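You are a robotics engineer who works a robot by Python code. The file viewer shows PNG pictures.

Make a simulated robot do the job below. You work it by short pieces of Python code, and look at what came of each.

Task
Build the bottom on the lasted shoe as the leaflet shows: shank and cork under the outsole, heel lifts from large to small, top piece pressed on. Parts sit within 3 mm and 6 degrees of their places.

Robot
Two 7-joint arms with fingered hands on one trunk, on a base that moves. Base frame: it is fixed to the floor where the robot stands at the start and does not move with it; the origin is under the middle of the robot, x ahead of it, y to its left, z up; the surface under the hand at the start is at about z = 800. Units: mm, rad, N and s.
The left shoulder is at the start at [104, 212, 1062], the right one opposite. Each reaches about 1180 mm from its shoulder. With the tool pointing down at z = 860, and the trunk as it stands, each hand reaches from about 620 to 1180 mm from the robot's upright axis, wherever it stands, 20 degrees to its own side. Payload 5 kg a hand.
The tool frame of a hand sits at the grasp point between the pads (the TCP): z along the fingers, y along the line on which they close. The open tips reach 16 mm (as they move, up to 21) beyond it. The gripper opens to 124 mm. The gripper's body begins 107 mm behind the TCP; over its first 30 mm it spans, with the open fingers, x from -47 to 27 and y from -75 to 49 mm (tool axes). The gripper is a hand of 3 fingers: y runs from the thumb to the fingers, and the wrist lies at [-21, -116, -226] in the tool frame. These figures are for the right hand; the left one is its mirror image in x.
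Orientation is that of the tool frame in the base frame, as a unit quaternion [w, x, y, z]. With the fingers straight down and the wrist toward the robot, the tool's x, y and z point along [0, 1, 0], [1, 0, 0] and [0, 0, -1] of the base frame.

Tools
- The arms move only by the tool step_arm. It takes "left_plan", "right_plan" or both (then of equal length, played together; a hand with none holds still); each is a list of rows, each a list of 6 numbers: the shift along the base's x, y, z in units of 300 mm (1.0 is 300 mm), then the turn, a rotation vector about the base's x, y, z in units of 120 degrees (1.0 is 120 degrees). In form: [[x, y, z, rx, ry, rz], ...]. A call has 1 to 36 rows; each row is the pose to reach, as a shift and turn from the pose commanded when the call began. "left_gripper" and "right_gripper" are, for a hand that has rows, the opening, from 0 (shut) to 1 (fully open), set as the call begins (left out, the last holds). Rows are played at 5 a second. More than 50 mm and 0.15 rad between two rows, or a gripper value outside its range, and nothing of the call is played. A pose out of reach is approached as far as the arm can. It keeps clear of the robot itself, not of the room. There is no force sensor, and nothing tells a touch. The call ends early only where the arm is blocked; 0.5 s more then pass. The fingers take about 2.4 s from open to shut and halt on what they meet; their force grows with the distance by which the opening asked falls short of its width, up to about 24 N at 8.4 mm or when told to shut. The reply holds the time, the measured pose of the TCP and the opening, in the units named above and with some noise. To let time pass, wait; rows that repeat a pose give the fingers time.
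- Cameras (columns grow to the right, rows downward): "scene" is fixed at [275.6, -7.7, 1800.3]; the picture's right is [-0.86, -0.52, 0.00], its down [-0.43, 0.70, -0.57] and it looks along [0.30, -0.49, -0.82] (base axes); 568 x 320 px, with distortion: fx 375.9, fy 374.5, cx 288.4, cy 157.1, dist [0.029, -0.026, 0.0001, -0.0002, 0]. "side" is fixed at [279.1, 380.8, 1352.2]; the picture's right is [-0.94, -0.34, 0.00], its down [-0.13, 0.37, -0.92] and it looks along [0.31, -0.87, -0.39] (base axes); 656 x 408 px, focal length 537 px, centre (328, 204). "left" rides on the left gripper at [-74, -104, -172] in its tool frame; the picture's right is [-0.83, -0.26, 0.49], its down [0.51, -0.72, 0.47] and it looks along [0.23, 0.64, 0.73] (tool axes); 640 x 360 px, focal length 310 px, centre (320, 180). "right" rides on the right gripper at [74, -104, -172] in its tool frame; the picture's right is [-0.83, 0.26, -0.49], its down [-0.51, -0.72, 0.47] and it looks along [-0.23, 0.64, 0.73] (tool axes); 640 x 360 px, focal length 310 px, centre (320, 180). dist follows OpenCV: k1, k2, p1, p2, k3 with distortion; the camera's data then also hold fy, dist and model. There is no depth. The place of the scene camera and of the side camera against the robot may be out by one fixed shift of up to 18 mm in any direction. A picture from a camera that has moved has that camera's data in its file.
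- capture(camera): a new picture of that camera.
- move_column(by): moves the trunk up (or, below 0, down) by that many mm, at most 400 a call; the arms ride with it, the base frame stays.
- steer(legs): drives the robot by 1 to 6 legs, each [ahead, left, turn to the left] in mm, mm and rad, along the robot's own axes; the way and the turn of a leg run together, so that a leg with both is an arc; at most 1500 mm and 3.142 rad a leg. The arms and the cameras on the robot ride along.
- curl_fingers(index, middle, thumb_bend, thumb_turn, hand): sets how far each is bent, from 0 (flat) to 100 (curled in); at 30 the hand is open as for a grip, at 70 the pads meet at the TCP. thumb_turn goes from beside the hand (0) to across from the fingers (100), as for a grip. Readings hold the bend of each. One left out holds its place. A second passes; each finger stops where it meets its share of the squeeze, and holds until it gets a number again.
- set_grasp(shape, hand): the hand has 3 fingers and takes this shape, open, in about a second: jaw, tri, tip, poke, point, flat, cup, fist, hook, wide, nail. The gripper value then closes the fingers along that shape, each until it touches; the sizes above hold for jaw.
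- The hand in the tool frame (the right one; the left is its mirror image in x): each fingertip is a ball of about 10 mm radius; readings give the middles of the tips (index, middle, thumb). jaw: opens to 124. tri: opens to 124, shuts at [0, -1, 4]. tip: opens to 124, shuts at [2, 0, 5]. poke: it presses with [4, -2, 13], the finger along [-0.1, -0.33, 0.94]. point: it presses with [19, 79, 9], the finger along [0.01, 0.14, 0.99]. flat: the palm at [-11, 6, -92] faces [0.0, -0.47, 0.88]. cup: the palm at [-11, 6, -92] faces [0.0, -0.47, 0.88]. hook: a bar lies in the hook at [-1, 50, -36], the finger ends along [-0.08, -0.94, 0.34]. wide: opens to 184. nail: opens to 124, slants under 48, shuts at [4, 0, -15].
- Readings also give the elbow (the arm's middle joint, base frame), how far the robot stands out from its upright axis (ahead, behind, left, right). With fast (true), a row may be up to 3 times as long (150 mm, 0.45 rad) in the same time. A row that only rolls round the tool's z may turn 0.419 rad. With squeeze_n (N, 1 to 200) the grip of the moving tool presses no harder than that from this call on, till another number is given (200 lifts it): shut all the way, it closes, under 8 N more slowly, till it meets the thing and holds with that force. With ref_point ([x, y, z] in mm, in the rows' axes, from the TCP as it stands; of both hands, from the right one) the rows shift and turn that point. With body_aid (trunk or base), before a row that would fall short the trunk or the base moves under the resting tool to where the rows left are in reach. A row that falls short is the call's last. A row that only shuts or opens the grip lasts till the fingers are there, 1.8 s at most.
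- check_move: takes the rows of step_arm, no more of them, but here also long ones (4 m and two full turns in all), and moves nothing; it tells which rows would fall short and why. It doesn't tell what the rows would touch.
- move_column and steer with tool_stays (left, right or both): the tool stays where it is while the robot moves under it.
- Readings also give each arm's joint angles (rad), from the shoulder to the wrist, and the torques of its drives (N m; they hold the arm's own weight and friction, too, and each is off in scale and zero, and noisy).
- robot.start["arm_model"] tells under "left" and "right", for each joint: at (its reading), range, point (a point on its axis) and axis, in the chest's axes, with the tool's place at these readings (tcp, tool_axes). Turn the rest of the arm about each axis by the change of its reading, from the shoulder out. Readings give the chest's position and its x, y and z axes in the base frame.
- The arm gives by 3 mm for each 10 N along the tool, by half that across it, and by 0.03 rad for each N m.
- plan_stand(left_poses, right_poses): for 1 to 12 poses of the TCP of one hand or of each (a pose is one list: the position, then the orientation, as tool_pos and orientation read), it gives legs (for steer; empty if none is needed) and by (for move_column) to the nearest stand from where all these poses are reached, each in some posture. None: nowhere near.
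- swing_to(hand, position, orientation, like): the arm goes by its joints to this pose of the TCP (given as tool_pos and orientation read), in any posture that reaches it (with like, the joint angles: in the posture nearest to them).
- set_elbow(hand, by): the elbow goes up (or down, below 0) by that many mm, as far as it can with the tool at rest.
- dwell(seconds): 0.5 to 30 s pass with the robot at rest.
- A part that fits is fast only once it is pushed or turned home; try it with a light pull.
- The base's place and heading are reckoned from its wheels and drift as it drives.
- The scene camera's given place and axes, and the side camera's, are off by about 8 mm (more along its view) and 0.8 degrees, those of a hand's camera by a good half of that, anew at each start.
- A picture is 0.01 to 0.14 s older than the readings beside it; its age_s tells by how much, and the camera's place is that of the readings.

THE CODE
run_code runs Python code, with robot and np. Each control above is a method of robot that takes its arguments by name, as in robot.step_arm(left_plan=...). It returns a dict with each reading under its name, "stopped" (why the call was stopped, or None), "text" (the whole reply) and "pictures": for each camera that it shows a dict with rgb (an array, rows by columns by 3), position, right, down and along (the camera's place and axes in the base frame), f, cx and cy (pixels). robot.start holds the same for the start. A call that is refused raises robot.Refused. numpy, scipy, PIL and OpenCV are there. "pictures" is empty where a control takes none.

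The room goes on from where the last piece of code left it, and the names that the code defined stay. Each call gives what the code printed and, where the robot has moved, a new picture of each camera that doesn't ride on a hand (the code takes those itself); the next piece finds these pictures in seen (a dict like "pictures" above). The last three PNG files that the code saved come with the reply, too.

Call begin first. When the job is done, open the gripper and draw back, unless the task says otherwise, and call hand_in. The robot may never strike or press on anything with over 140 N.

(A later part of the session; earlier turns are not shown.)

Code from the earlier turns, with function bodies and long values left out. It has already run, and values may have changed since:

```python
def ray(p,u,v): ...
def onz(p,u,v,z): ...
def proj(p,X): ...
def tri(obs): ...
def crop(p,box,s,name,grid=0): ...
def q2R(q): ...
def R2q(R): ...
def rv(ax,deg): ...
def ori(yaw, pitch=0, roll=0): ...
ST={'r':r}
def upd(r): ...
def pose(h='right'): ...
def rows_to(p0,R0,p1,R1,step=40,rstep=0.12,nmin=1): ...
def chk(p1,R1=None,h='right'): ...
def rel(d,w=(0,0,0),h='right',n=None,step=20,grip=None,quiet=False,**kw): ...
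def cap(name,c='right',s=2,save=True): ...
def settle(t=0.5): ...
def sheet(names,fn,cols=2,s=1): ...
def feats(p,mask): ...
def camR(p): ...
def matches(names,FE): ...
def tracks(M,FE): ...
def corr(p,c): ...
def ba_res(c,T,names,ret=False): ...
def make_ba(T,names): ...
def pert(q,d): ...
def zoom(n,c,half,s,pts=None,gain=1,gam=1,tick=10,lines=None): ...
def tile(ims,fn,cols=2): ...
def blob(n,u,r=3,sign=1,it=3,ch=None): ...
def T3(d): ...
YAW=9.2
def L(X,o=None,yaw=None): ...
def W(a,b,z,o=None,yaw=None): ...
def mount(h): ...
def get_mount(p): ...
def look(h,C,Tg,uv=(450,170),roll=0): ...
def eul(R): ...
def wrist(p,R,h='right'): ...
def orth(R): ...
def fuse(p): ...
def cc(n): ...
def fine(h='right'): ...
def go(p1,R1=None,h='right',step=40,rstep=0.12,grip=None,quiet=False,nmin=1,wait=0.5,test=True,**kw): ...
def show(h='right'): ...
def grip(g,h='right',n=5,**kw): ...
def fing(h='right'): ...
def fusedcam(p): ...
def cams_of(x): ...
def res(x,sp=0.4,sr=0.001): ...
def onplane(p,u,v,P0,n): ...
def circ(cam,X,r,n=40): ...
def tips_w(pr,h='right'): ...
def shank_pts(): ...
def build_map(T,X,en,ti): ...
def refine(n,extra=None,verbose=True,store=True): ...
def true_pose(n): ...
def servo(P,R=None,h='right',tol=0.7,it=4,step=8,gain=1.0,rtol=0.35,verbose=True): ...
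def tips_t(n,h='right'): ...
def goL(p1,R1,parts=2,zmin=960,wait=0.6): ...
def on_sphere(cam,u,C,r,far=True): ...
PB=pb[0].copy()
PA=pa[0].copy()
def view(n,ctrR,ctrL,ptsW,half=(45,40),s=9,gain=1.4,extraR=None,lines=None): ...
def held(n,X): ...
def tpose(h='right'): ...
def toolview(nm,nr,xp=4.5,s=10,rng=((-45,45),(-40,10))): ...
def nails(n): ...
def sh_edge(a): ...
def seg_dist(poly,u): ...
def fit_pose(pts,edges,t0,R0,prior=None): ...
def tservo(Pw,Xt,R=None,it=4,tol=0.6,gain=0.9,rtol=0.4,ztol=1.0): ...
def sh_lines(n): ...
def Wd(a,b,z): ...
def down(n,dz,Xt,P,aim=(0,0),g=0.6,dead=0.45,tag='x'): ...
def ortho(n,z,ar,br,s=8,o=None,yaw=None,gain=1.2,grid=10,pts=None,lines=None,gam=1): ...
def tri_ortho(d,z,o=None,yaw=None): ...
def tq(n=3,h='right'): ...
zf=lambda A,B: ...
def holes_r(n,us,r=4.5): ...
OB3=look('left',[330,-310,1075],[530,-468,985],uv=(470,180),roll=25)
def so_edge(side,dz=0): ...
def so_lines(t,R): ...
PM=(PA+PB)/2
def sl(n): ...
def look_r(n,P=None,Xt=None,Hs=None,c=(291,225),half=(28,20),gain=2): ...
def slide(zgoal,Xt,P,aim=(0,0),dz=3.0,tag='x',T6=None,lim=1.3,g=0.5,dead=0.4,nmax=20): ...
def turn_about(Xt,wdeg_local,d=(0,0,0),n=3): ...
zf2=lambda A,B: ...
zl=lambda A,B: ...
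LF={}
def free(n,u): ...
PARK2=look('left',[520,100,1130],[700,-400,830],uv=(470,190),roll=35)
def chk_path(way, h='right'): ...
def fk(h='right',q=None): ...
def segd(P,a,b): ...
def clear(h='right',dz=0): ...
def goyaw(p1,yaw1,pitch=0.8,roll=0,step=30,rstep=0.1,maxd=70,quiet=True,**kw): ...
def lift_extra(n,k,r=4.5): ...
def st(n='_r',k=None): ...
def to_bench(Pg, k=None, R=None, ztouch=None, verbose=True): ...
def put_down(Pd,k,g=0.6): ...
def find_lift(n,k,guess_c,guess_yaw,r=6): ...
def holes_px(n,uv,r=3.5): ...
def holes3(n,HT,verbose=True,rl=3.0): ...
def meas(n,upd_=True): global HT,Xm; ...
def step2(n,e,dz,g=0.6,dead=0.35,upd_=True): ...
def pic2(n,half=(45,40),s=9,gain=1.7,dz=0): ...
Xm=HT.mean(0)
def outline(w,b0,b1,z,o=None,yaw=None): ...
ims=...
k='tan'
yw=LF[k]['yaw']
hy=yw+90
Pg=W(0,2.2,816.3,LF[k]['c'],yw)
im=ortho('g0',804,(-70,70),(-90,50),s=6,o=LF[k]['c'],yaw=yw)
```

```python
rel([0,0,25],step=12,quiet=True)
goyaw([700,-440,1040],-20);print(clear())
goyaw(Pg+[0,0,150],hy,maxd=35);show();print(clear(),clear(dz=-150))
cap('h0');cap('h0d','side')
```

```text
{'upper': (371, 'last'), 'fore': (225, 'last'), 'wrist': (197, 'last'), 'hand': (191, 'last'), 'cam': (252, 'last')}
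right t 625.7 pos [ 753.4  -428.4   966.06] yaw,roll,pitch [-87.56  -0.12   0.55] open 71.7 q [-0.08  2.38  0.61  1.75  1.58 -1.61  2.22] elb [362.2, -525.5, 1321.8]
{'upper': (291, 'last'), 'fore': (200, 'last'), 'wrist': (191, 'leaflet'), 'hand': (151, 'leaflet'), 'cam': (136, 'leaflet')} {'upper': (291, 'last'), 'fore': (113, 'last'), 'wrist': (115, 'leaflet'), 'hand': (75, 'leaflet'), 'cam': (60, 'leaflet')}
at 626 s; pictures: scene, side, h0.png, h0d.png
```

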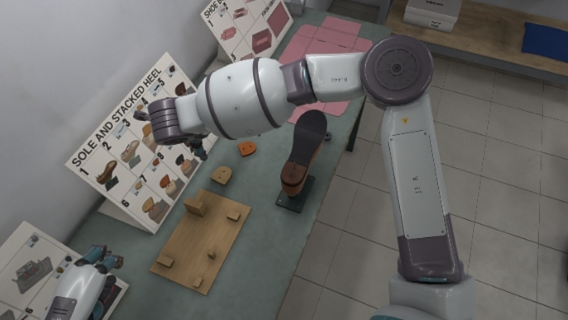

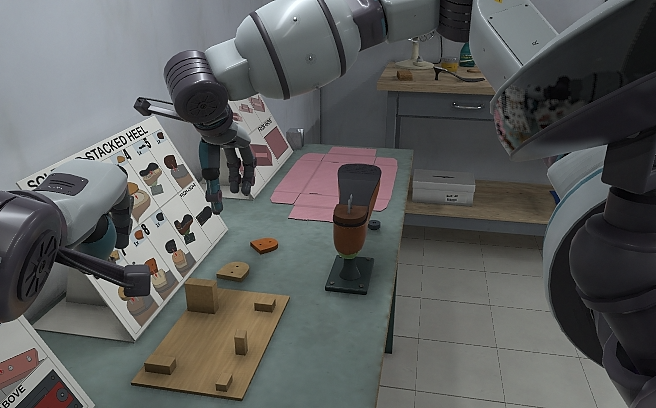

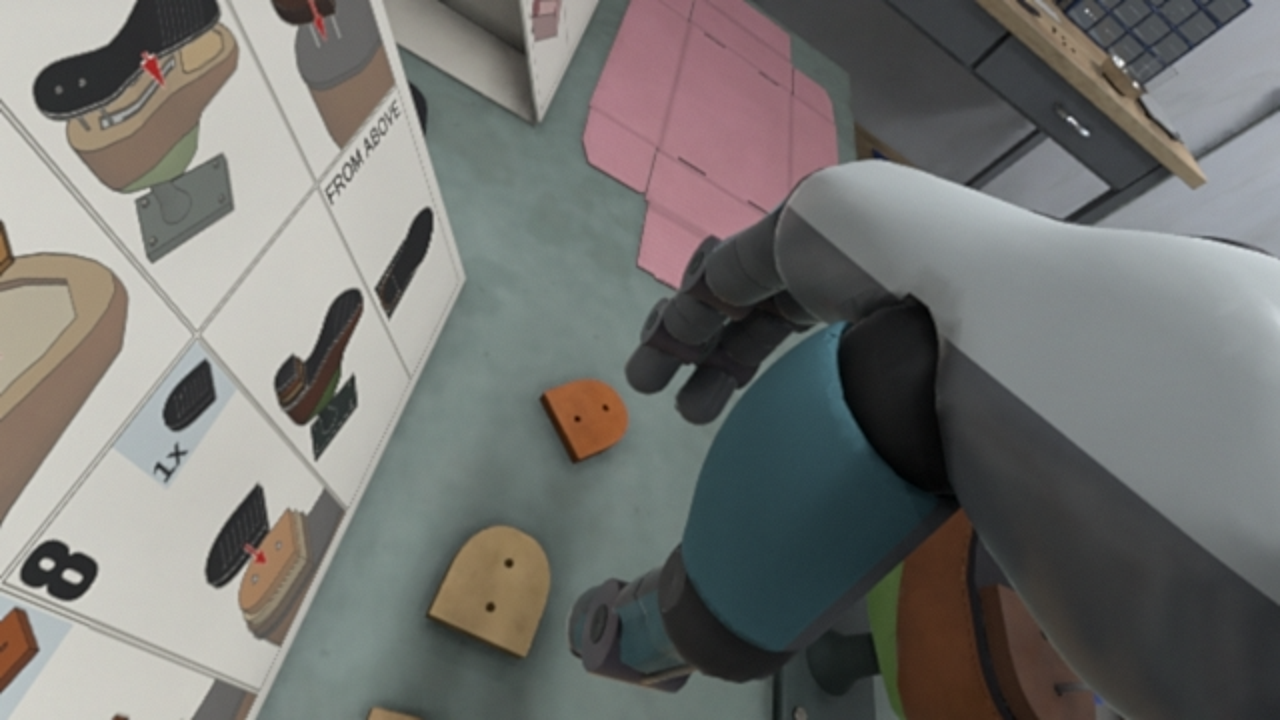

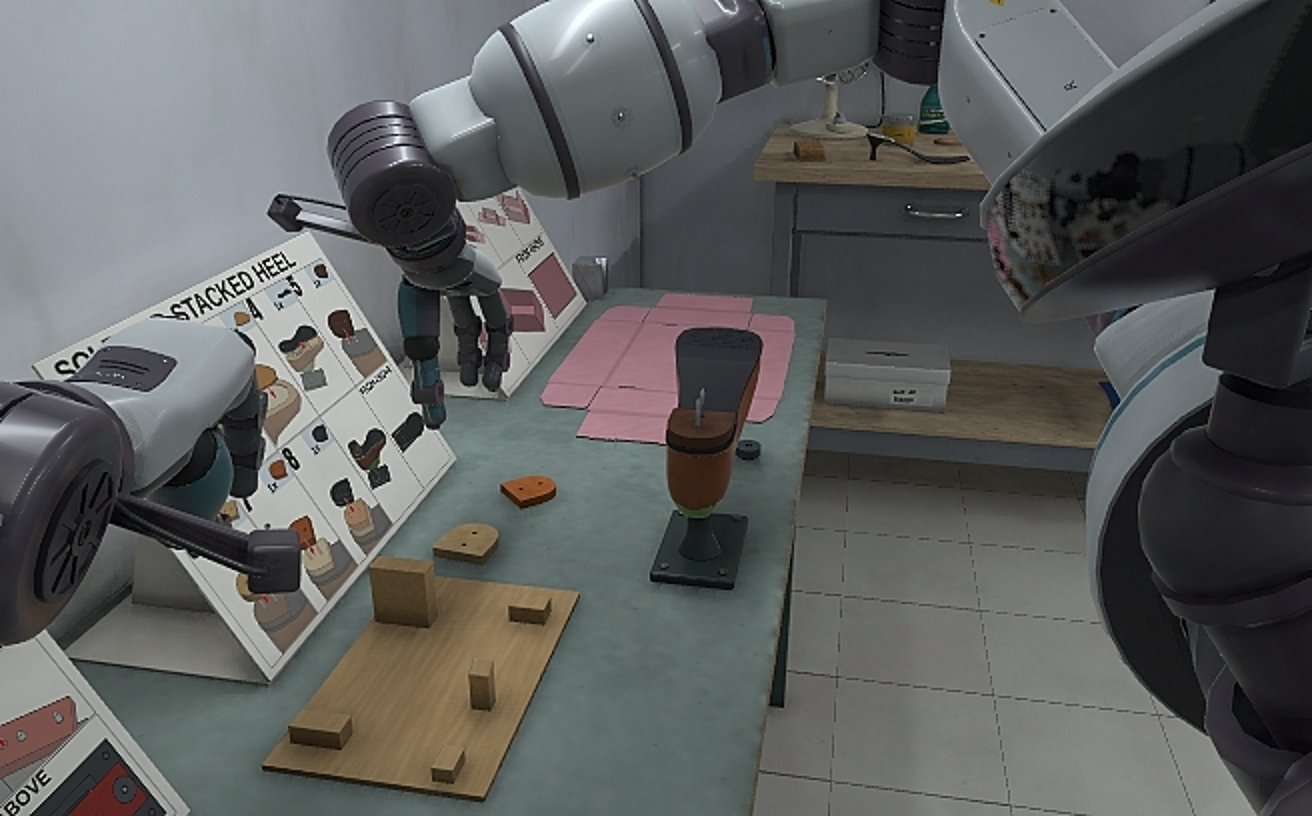

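```python
Pg=W(0,1.5,816.3,LF[k]['c'],yw)
go(Pg+[0,0,45],ori(hy,0.8),step=20,quiet=True);print(clear(dz=-45))
rel([0,0,-8],step=4,quiet=True);settle(0.5)
cap('h1',save=False);refine('h1');find_lift('h1',k,LF[k]['c'],LF[k]['yaw']);yw=LF[k]['yaw'];Pg=W(0,1.5,816.3,LF[k]['c'],yw)
t,R=st(k=k);rel(Pg+[0,0,14]-t,step=5,quiet=True);settle(0.5)
t,R=st(k=k);print(t-Pg,eul(R));cap('h2');refine('h2',extra=lift_extra('h2',k));print([L(x,LF[k]['c'],yw) for x in tips_t('h2')]);cap('h2d','side')
```

```text
{'upper': (246, 'last'), 'fore': (99, 'last'), 'wrist': (116, 'leaflet'), 'hand': (77, 'leaflet'), 'cam': (62, 'leaflet')}
h1 n 24 d [-0.07  0.21 -0.16] [ 0.02  0.01 -0.03] res 1.84 -> 2.14
tan [ 752.18 -425.94  809.7 ] yaw -177.8678459648912 dist 24.034024796403667
[-0.32 -0.54 13.68] [-87.65   0.06   0.94]
h2 n 15 d [-0.78  1.18 -0.23] [ 0.08  0.05 -0.09] res 3.03 -> 2.01
[array([-12.39,  48.84, 825.87]), array([ 12.21,  47.8 , 826.43]), array([  0.38, -45.74, 825.83])]
at 631 s; pictures: scene, side, h2.png, h2d.png
```

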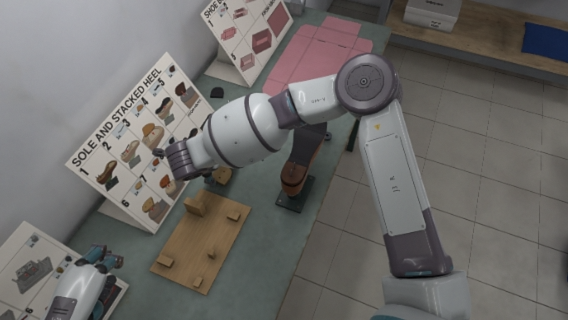

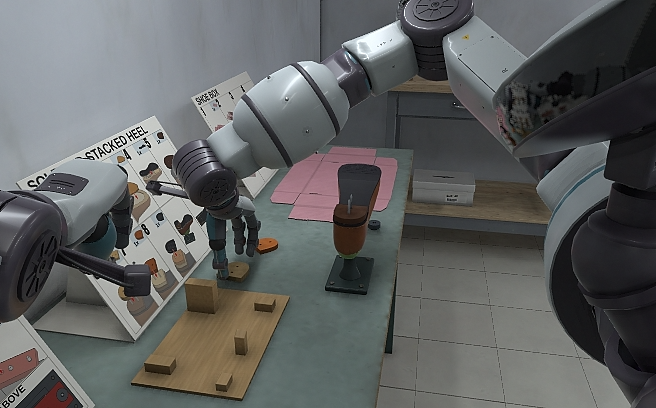

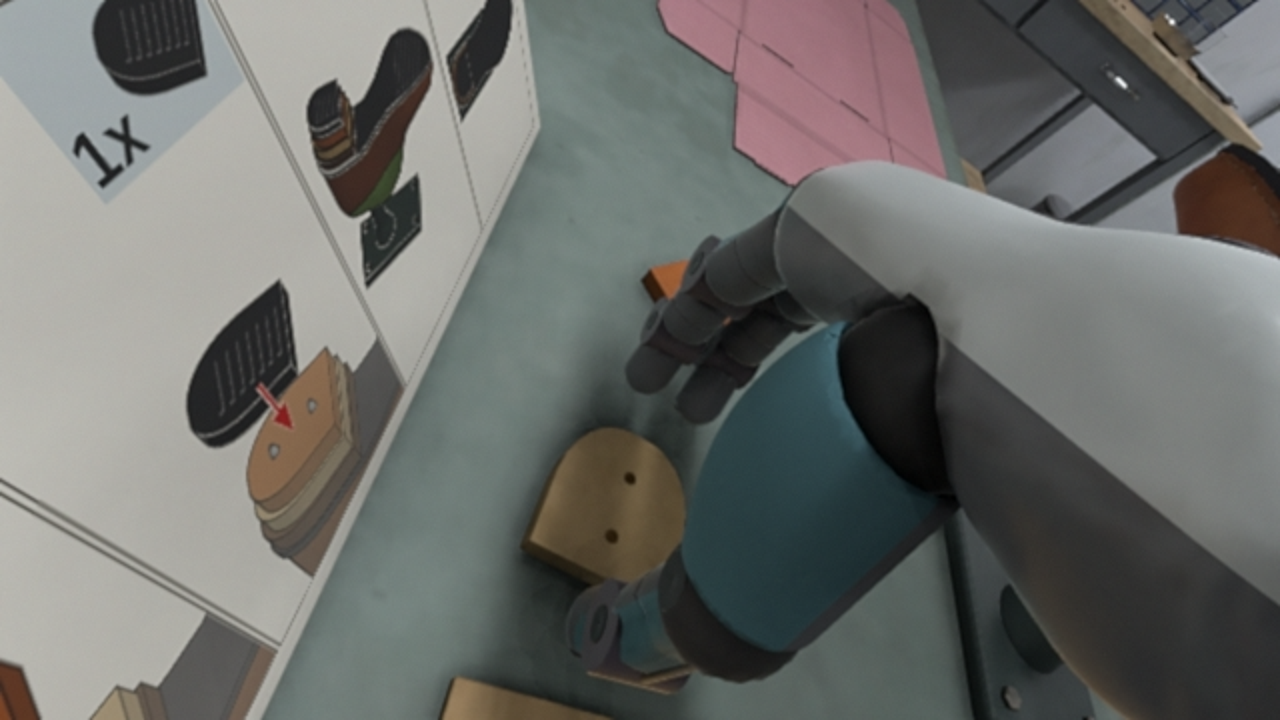

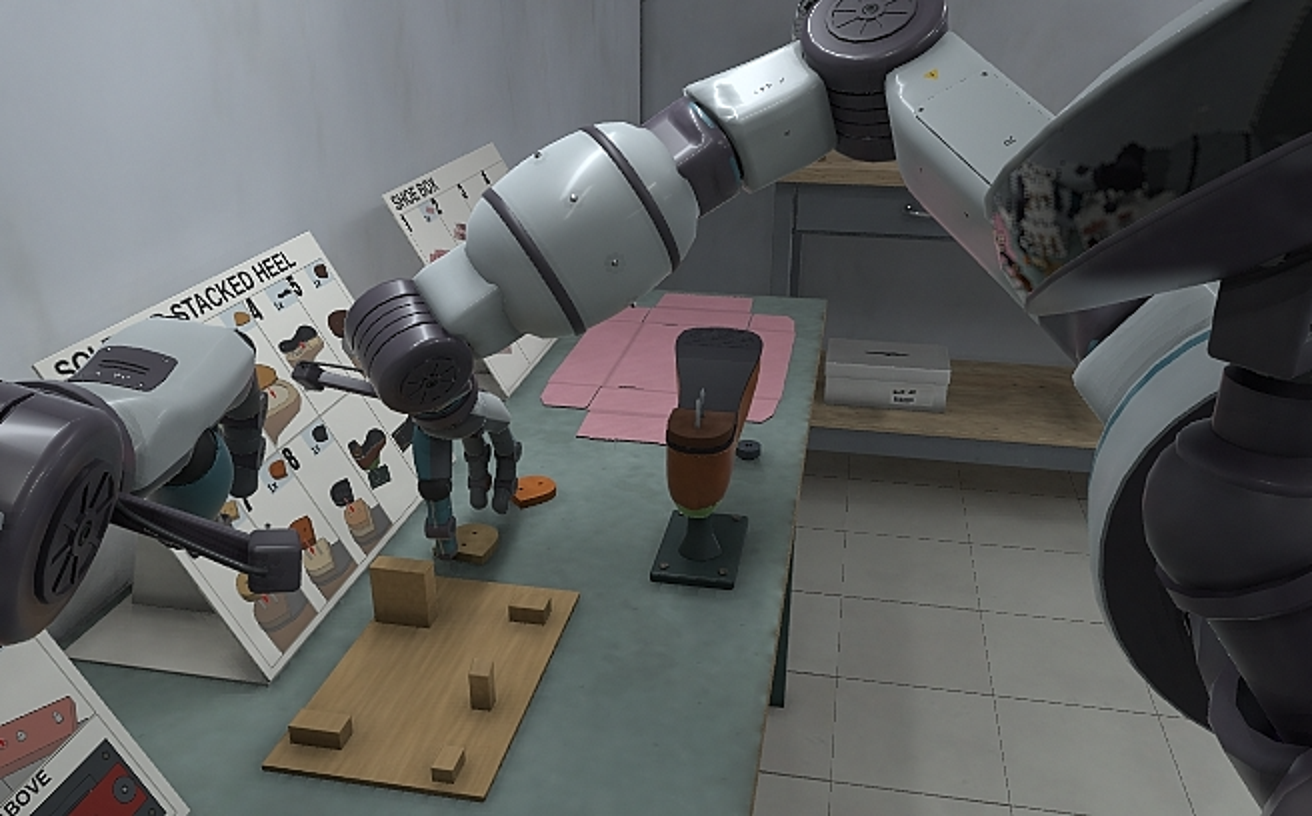

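```python
def descend(Pg,k,tol=0.5):
    t,R=st(k=k);d=Pg-t
    if d[2]<-6: rel([0.7*d[0],0.7*d[1],d[2]+4],step=3,quiet=True);settle(0.5)
    for i in range(5):
        t,R=st(k=k);d=Pg-t;print(' ',-d,tq(2)[[3,4,5,6]])
        if d[2]>-tol: break
        c=0.6*np.where(np.abs(d[:2])>0.7,d[:2],0)
        rel([c[0],c[1],max(-2.2,min(d[2]*0.9,-0.8))],step=1.5,quiet=True);settle(0.5)
descend(Pg,k)
grip(0.0,n=8,squeeze_n=8);settle(0.5);fing()
cap('h3',save=False);refine('h3');t,R=true_pose('h3');find_lift('h3',k,LF[k]['c'],LF[k]['yaw']);print([L(x,LF[k]['c'],LF[k]['yaw']) for x in tips_t('h3')])
h0=holes_px('h3',[proj(cc('h3'),LF[k]['A']),proj(cc('h3'),LF[k]['B'])]);print(h0);zg=t[2]
rel([0,0,6],step=2,quiet=True);rel([0,0,14],step=4,quiet=True);settle(0.5);cap('h4');print(holes_px('h4',h0));fing()
```

```text
[-1.    0.72  4.4 ] [-3.62 -1.1  -1.36  0.03]
  [ 0.82 -0.66  2.11] [-3.84 -0.87 -1.34  0.04]
  [ 0.52 -1.    0.23] [-3.93 -0.99 -1.25  0.28]
open 50.5 bend [54.0, 54.0, 54.0, 100.0] tips [[11.2, 33.1, 4.8], [-12.7, 33.6, 3.6], [-0.1, -37.3, 4.6]]
h3 n 16 d [-0.16  0.39 -0.6 ] [0.03 0.03 0.05] res 2.65 -> 2.15
tan [ 752.25 -427.12  809.7 ] yaw -177.50850261859307 dist 24.01308577377506
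[array([-11.72,  35.18, 812.26]), array([ 12.18,  35.63, 813.41]), array([ -0.51, -35.23, 811.27])]
[[324.69 232.89]
 [315.99 262.85]]
[[324.56 233.32]
 [315.65 263.21]]
open 50.3 bend [55.0, 54.0, 54.0, 100.0] tips [[11.2, 33.1, 4.8], [-12.7, 33.6, 3.6], [-0.1, -37.3, 4.6]]
at 642 s; pictures: scene, side, h4.png
```

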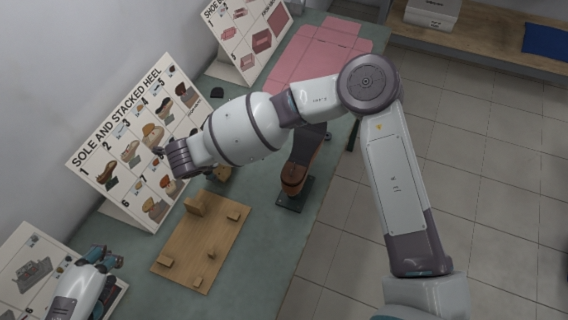

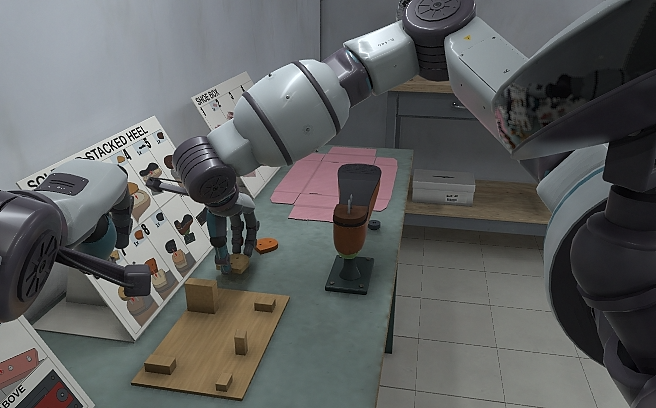

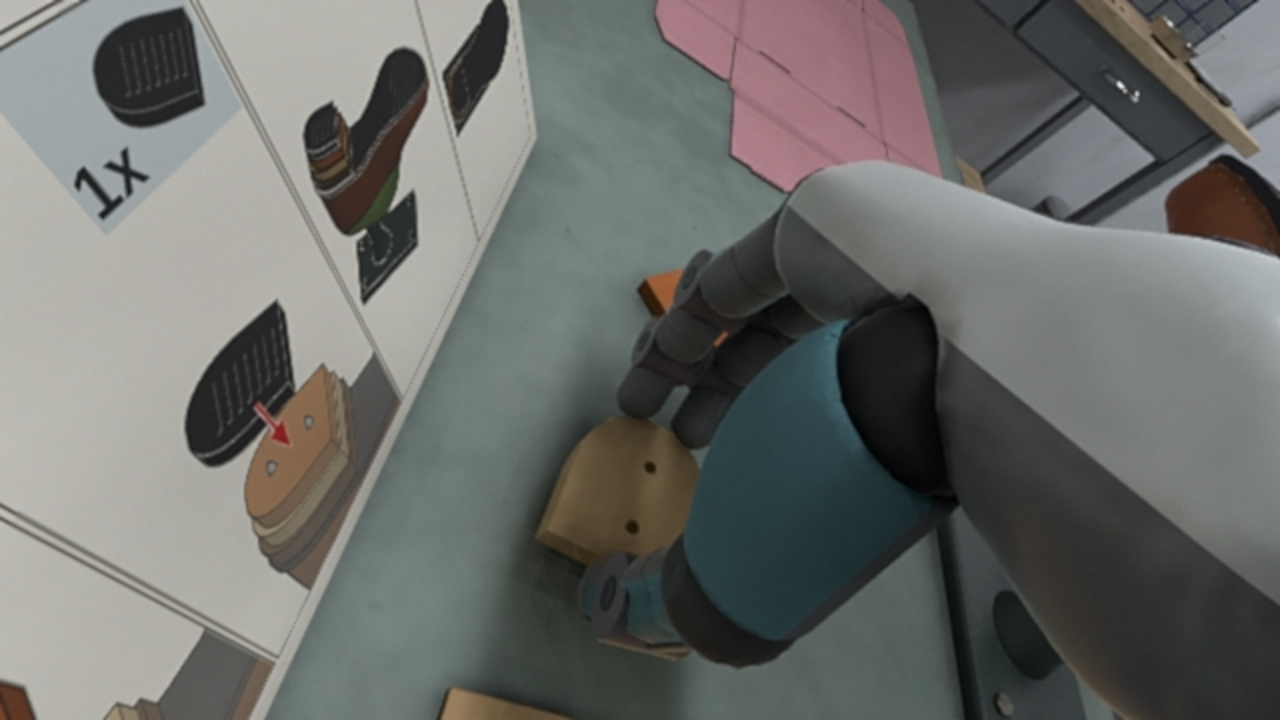

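```python
rel([0,0,20],step=8,quiet=True)
goyaw([775,-560,860],-45,maxd=45);print(clear(),ST['r']['right_elbow']);cap('_',save=False);print(holes_px('_',h0))
goyaw([797,-635,860],0,maxd=45);print(clear(),ST['r']['right_elbow']);cap('_',save=False);print(holes_px('_',h0))
goyaw([797,-635,860],70,maxd=36);print(clear(),clear(dz=-44),ST['r']['right_elbow']);cap('h5');print(holes_px('h5',h0));fing();show()
```

```text
{'upper': (260, 'last'), 'fore': (71, 'last'), 'wrist': (83, 'last'), 'hand': (87, 'leaflet'), 'cam': (138, 'last')} [280.2, -631.7, 1218.4]
[[324.59 233.59]
 [315.56 263.59]]
{'upper': (257, 'last'), 'fore': (45, 'last'), 'wrist': (70, 'last'), 'hand': (76, 'leaflet'), 'cam': (85, 'last')} [245.8, -662.1, 1164.1]
[[324.   233.48]
 [315.31 263.14]]
{'upper': (142, 'last'), 'fore': (58, 'last'), 'wrist': (159, 'leaflet2'), 'hand': (81, 'leaflet'), 'cam': (105, 'last')} {'upper': (142, 'last'), 'fore': (34, 'last'), 'wrist': (138, 'leaflet2'), 'hand': (60, 'leaflet'), 'cam': (94, 'last')} [359.3, -612.0, 1131.3]
[[317.78 231.8 ]
 [320.48 262.66]]
open 0.0 bend [70.0, 70.0, 71.0, 100.0] tips [[12.3, 8.2, 4.4], [-12.2, 6.3, 4.0], [-0.8, -11.2, 4.0]]
right t 654.1 pos [ 795.81 -635.62  860.48] yaw,roll,pitch [70.5   0.07  0.55] open 0.0 q [-0.62  2.09  0.99  0.87  2.55 -1.41 -1.58] elb [359.3, -612.0, 1131.3]
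at 654 s; pictures: scene, side, h5.png
```

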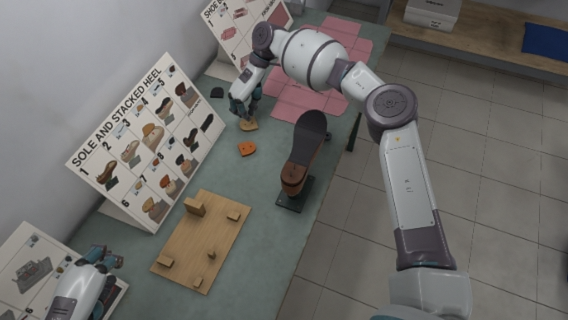

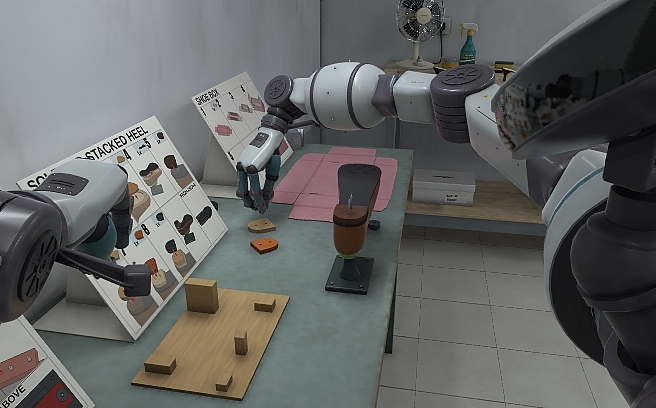

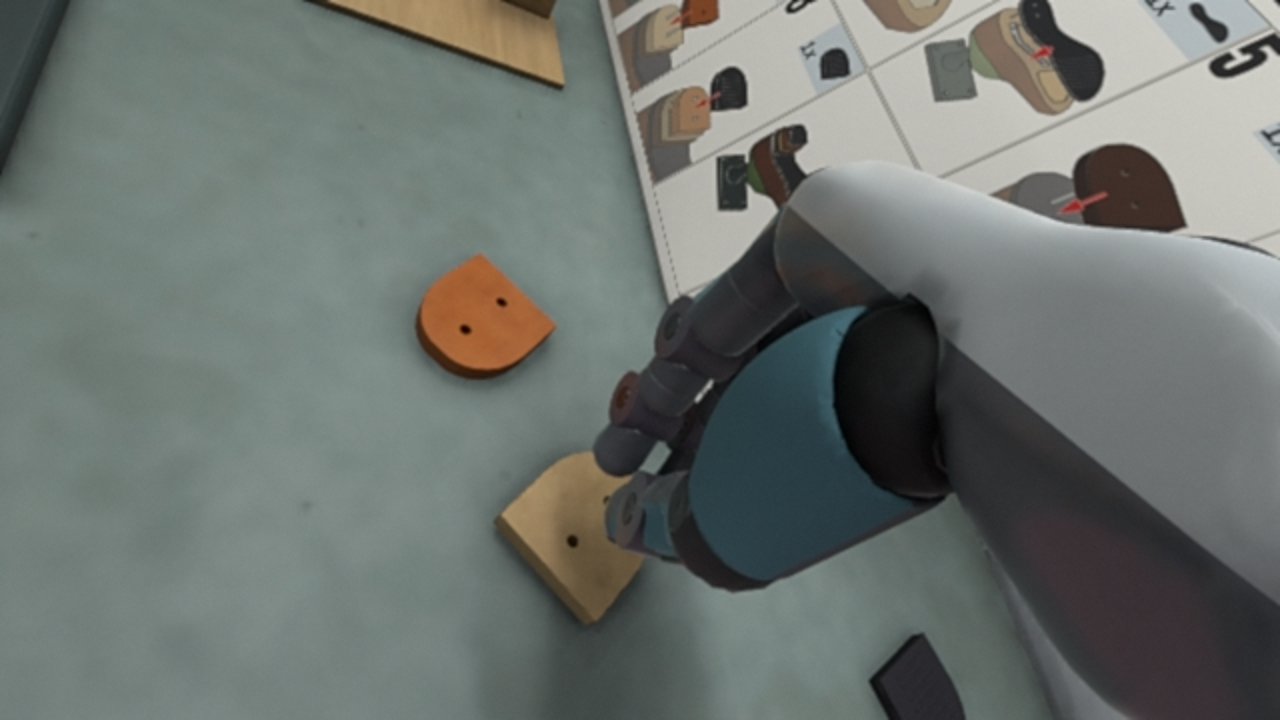

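```python
grip(0.58,n=8,squeeze_n=200);settle(0.5)
cap('h6');refine('h6')
print(onz(cc('h6'),286,270.5,809.7),onz(cc('h6'),303,250,809.7))
A_=onz(cc('h6'),303,250,809.7);B_=onz(cc('h6'),286,270.5,809.7);d=A_-B_
find_lift('h6',k,(A_+B_)/2,np.degrees(np.arctan2(d[1],d[0]))-90)
find_lift('h6','orange',LF['orange']['c'],LF['orange']['yaw'])
```

```text
h6 n 79 d [ 0.95  0.53 -0.63] [-0.05 -0.04  0.01] res 1.25 -> 0.9
[ 790.65 -642.64  809.7 ] [ 805.57 -624.14  809.7 ]
tan [ 798.37 -633.41  809.7 ] yaw -41.3132469509494 dist 24.07441138869389
orange [ 746.03 -549.21  809.7 ] yaw -216.19048760408077 dist 23.980140319322505
at 657 s; pictures: scene, side, h6.png
```

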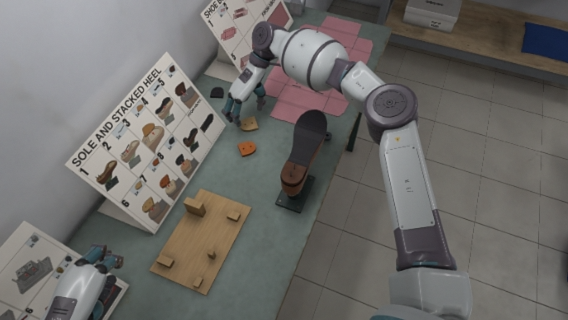

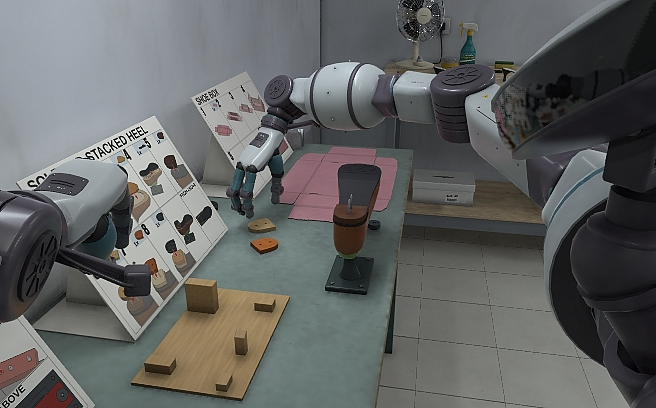

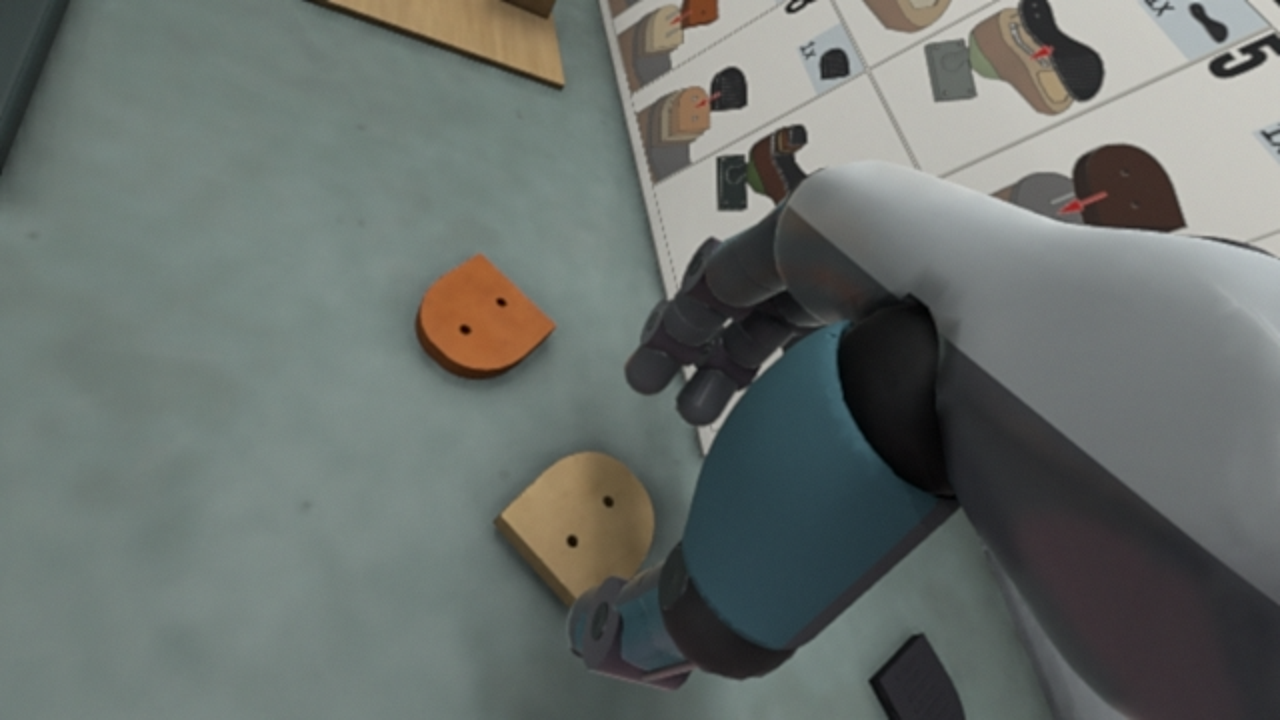

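```python
yw=LF[k]['yaw'];Pg=W(0,-8,815.5,LF[k]['c'],yw)
goyaw(Pg+[0,0,50],yw,pitch=1.0,maxd=40);print(clear(dz=-50),ST['r']['right_elbow'])
if clear(dz=-50)['fore'][0]<25: upd(robot.set_elbow(hand='right',by=70));settle(0.5);print(clear(dz=-50),ST['r']['right_elbow'])
rel([0,0,-14],step=5,quiet=True);settle(0.5)
cap('i0',save=False);refine('i0');find_lift('i0',k,LF[k]['c'],LF[k]['yaw']);yw=LF[k]['yaw'];Pg=W(0.8,-8,815.5,LF[k]['c'],yw)
t,R=st(k=k);print(eul(R));rel(Pg+[0,0,14]-t,step=5,quiet=True);settle(0.5)
descend(Pg+[0,0,1],k)
cap('i1');refine('i1',extra=lift_extra('i1',k));print([L(x,LF[k]['c'],yw) for x in tips_t('i1')]);fing()
```

```text
{'upper': (264, 'last'), 'fore': (17, 'last'), 'wrist': (51, 'last'), 'hand': (66, 'last'), 'cam': (86, 'last')} [266.5, -639.9, 1207.6]
{'upper': (294, 'last'), 'fore': (30, 'last'), 'wrist': (51, 'last'), 'hand': (66, 'last'), 'cam': (86, 'last')} [288.1, -605.7, 1273.4]
i0 n 7 d [-0.33 -0.32 -0.43] [-0.05  0.04  0.06] res 1.23 -> 0.43
tan [ 797.6  -634.22  809.7 ] yaw -41.20106745141625 dist 24.131383992617614
[-40.9   -0.24   0.83]
  [ 0.7  -0.41  3.49] [-4.44 -0.71  0.35  0.16]
  [-0.3  -0.77  1.46] [-4.63 -0.71  0.36  0.16]
  [-0.78  0.13  0.54] [-4.11 -0.84  0.29  0.  ]
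  [-0.85  0.19  0.01] [-6.14 -0.72  0.28  0.09]
i1 n 7 d [-0.85 -0.25  0.11] [-0.02  0.01 -0.03] res 1.59 -> 1.12
[array([ 45.32,   4.14, 811.99]), array([ 46.33, -21.16, 812.02]), array([-46.84,  -8.74, 812.26])]
open 72.2 bend [47.0, 47.0, 47.0, 100.0] tips [[12.4, 45.3, 5.0], [-12.9, 46.2, 5.1], [-0.1, -46.9, 3.6]]
at 675 s; pictures: scene, side, i1.png
```

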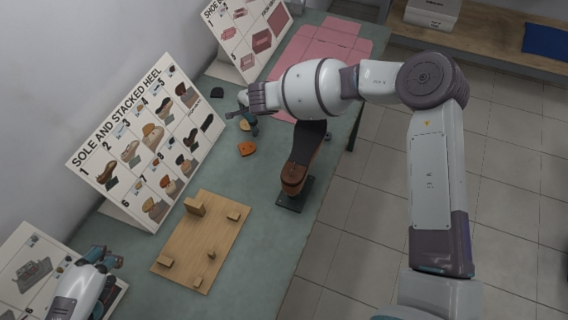

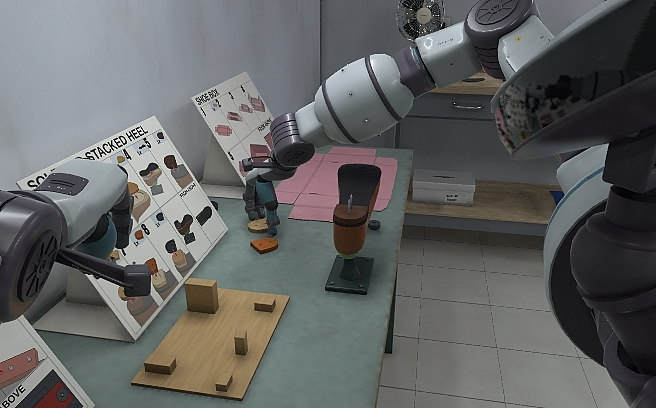

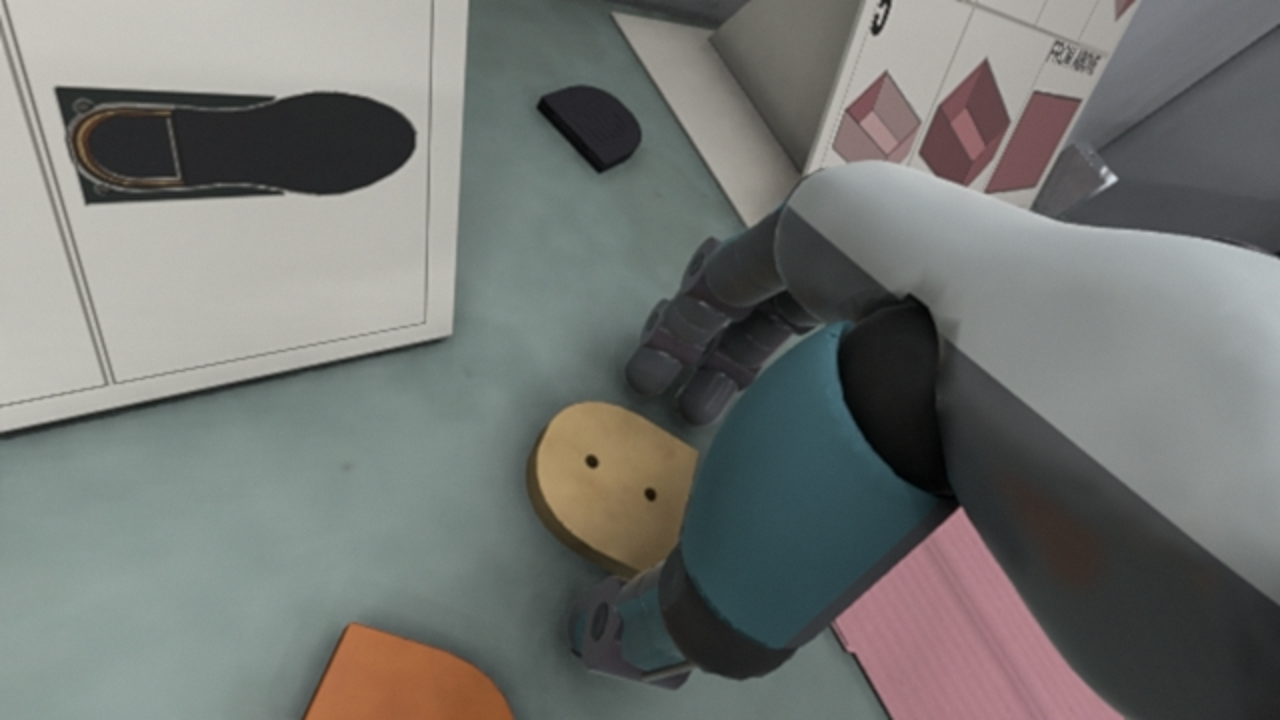

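```python
T0=tq(2)
grip(0.0,n=10,squeeze_n=3);settle(1.0);fing()
cap('i2',save=False);refine('i2',verbose=False);find_lift('i2',k,LF[k]['c'],LF[k]['yaw'])
h0=holes_px('i2',[proj(cc('i2'),LF[k]['A']),proj(cc('i2'),LF[k]['B'])]);print(h0.ravel(),true_pose('i2')[0],(tq(2)-T0)[[1,3,4,5,6]])
for i in range(4):
    rel([0,0,-0.9],quiet=True);settle(0.5);cap('i3',save=False);refine('i3',verbose=False);dT=tq(2)-T0
    print(holes_px('i3',h0).ravel(),true_pose('i3')[0],dT[[1,3,4,5,6]],ST['r']['right_opening'])
    if np.hypot(dT[4],dT[5])>0.9: break
fing()
```

```text
open 49.4 bend [55.0, 55.0, 54.0, 100.0] tips [[12.7, 33.1, 4.9], [-13.4, 33.3, 4.8], [0.2, -38.0, 3.8]]
tan [ 796.67 -633.55  809.7 ] yaw -41.16623671955672 dist 24.248182134371202
[295.04 232.42 324.53 248.85] [ 792.31 -640.55  816.78] [ 0.34  0.88  0.17 -0.08 -0.03]
[294.96 232.57 324.48 249.04] [ 793.01 -640.73  816.76] [-0.29 -0.22 -0.15 -0.2   0.12] 49.8
[295.07 232.75 324.59 249.08] [ 793.82 -640.38  816.42] [-0.68  0.67  0.07  0.22  0.19] 49.2
[295.24 232.82 324.76 249.05] [ 792.93 -640.43  816.39] [-0.98  0.69  0.37  0.39  0.14] 49.5
[295.51 233.05 325.24 249.1 ] [ 793.54 -640.47  816.15] [-0.8   1.1   0.5   0.39  0.13] 49.5
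open 49.5 bend [55.0, 55.0, 53.0, 100.0] tips [[12.7, 33.1, 4.9], [-13.4, 33.3, 4.8], [-0.5, -37.5, 4.2]]
at 687 s; pictures: scene, side
```

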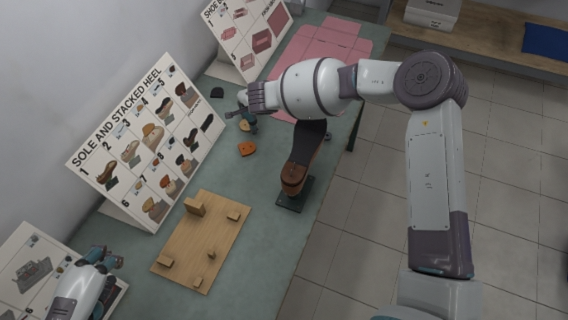

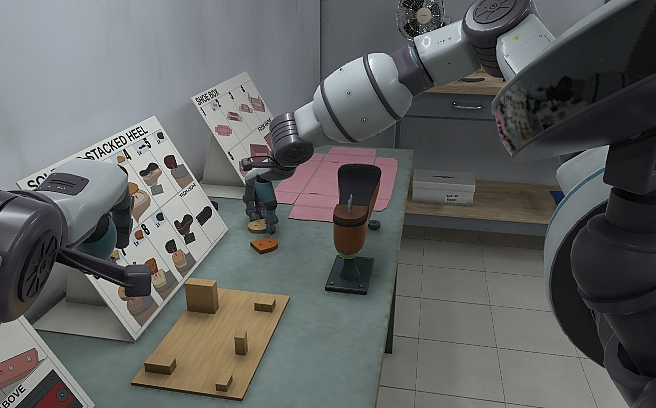

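```python
for i in range(3):
    rel([0,0,-1.0],quiet=True);settle(0.5);cap('i3',save=False);refine('i3',verbose=False);dT=tq(2)-T0
    print(holes_px('i3',h0).ravel(),true_pose('i3')[0],dT[[1,3,4,5,6]],ST['r']['right_opening'])
    if np.hypot(dT[4],dT[5])>1.5: break
grip(0.0,n=3,squeeze_n=5);settle(0.5);cap('i3',save=False);print('5N',holes_px('i3',h0).ravel());fing()
rel([0,0,9],step=2,quiet=True);settle(0.5)
for i in range(5):
    cap('i4',save=False);refine('i4',verbose=False);print(ST['r'].get('time'),holes_px('i4',h0).ravel(),true_pose('i4')[0],ST['r']['right_opening']);settle(4)
cap('i5');fing()
```

```text
[295.9  233.06 325.49 248.9 ] [ 793.51 -640.3   816.07] [-1.69  2.83  0.72  0.45  0.08] 49.5
[295.84 232.46 325.43 248.32] [ 792.99 -640.07  815.96] [-1.95  3.06  1.    0.1   0.1 ] 49.5
[295.67 232.47 325.32 248.31] [ 792.94 -640.28  816.  ] [-0.4   2.    0.81 -0.05 -0.03] 49.5
5N [295.77 232.58 325.34 248.98]
open 49.2 bend [55.0, 55.0, 53.0, 100.0] tips [[12.7, 33.1, 5.1], [-13.4, 32.9, 4.0], [-0.9, -37.7, 2.9]]
None [294.31 231.35 323.78 248.54] [ 793.63 -641.16  819.27] 48.8
None [295.58 232.02 324.62 248.51] [ 793.62 -641.16  819.16] 48.3
None [295.02 232.   324.33 248.55] [ 793.6  -641.17  819.19] 48.1
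None [295.01 232.   324.33 248.57] [ 793.59 -641.18  819.2 ] 48.1
None [295.02 231.99 324.33 248.58] [ 793.64 -641.18  819.15] 48.1
open 48.1 bend [55.0, 55.0, 54.0, 100.0] tips [[12.7, 33.1, 5.1], [-11.7, 33.9, 4.5], [0.3, -37.0, 3.6]]
at 714 s; pictures: scene, side, i5.png
```

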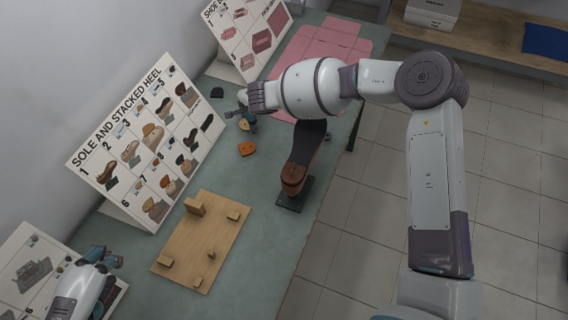

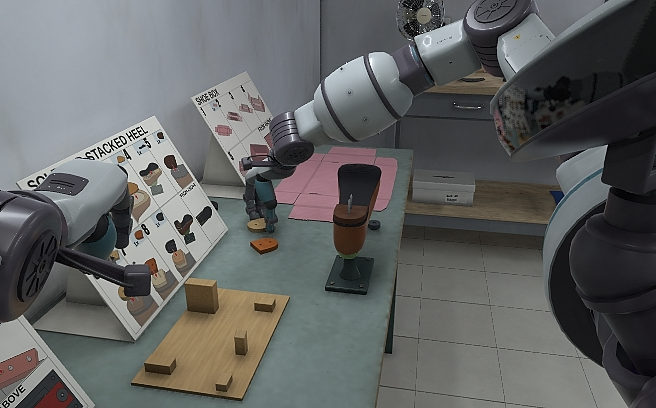

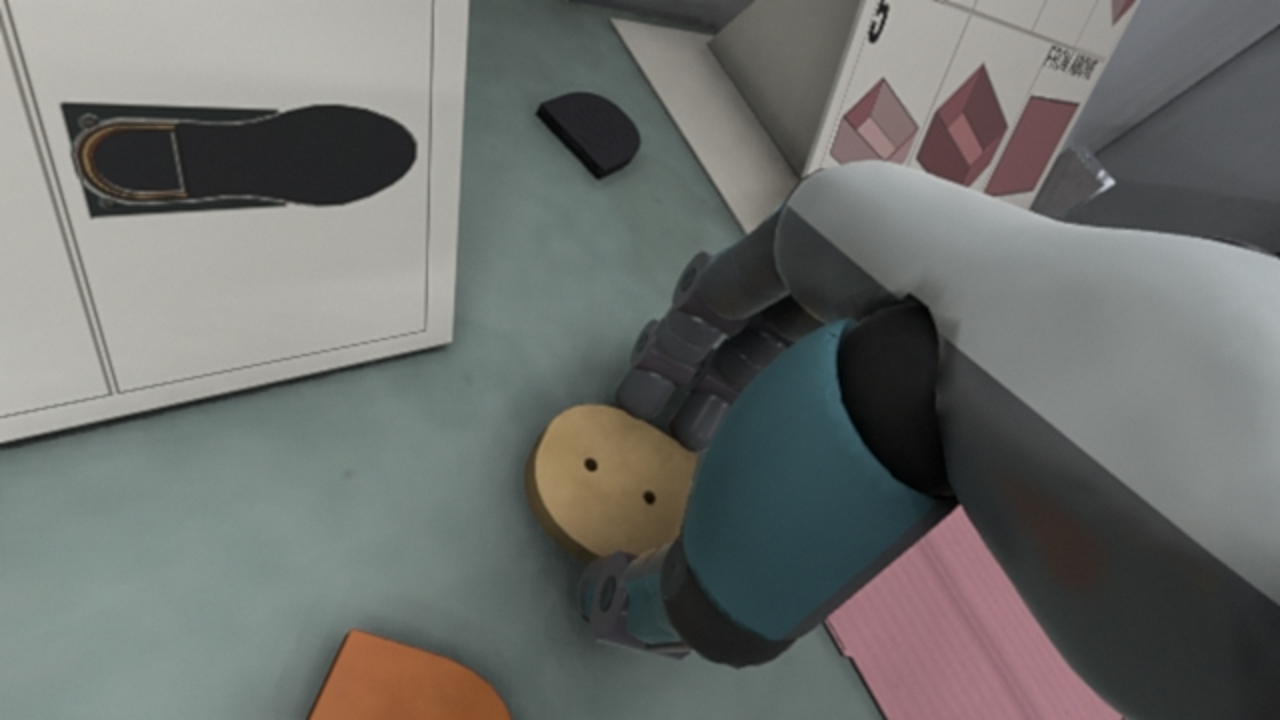

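```python
t2,R2=true_pose('i2');Rlev=rv([0,0,1],YAW-LF[k]['yaw'])@R2;print(eul(Rlev))
HT=np.array([(LF[k][x]-t2)@R2 for x in 'AB']);Xm=HT.mean(0);print(HT)
rel([0,0,12],step=4,quiet=True);settle(0.5);cap('_',save=False);print(holes_px('_',h0).ravel(),ST['r']['right_opening'])
p0,R0=fine();go(p0,ori(-15,1.0),rstep=0.06,quiet=True);cap('_',save=False);print(holes_px('_',h0).ravel(),ST['r']['right_opening'],clear())
settle(2);cap('_',save=False);print(holes_px('_',h0).ravel(),ST['r']['right_opening'])
```

```text
[ 9.44 -0.28  0.76]
[[20.3  -1.33  6.96]
 [-3.95 -1.44  7.08]]
[294.99 232.   324.31 248.59] 48.1
[294.91 232.   324.14 248.51] 48.1 {'upper': (280, 'last'), 'fore': (34, 'last'), 'wrist': (44, 'last'), 'hand': (60, 'last'), 'cam': (77, 'last')}
[294.92 232.01 324.14 248.49] 48.1
at 720 s; pictures: scene, side
```

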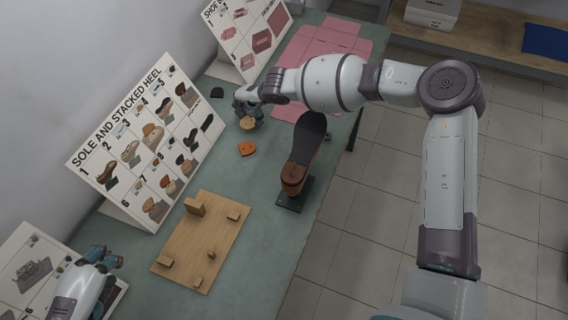

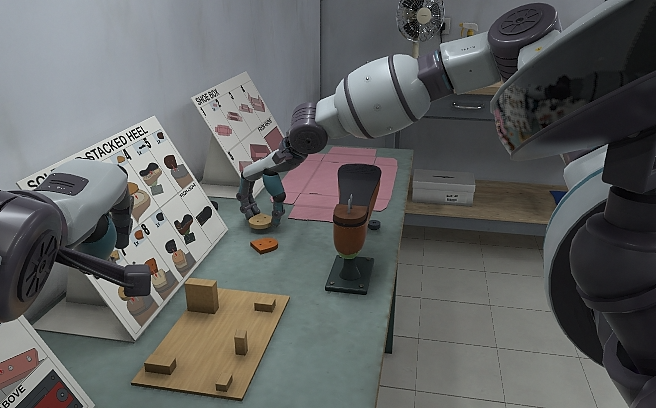

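```python
goL(*OB3,parts=3)
p0,R0=fine();go([p0[0]-20,p0[1]+20,1035],Rlev,step=14,rstep=0.05,quiet=True,wait=0);cap('_',save=False);print(holes_px('_',h0).ravel(),ST['r']['right_opening'])
Pt=PM+[0,0,45]-Rlev@Xm
go([Pt[0],Pt[1],1035],Rlev,step=14,quiet=True);cap('_',save=False);print(holes_px('_',h0).ravel(),ST['r']['right_opening'])
t,R=st();rel(PM+[0,0,26]-(t+R@Xm),step=5,quiet=True);settle(0.5)
tservo(PM+[0,0,20],Xm,Rlev,it=1,gain=0.8)
e,T_=meas('j0');print(HT);tile(pic2('j0'),'z1.png',2)
```

```text
left t 725.5 pos [ 534.89 -338.39 1012.16] yaw,roll,pitch [-27.92  -2.64  41.52] open 11.9 q [ 2.14 -0.03 -1.45  2.21  0.19 -1.76  1.51] elb [578.1, 163.0, 1037.5]
[294.76 231.99 324.02 248.45] 48.0
[294.48 232.24 323.91 248.68] 48.0
 err(a,b,z) [ 0.06 -0.55 -6.31] [-0.07  0.2  -0.02]
 err(a,b,z) [-0.47  0.2  -1.66] [-0.06  0.18 -0.  ]
j0 A [ 0.14 -0.4  21.1 ] B [ 0.18 -0.51 21.01] HTz [7.61 7.65] open 48.0 tq [ 1.77 -0.22  1.59  0.24]
[[20.1  -1.74  7.61]
 [-4.04 -1.85  7.65]]
at 738 s; pictures: scene, side, z1.png
```

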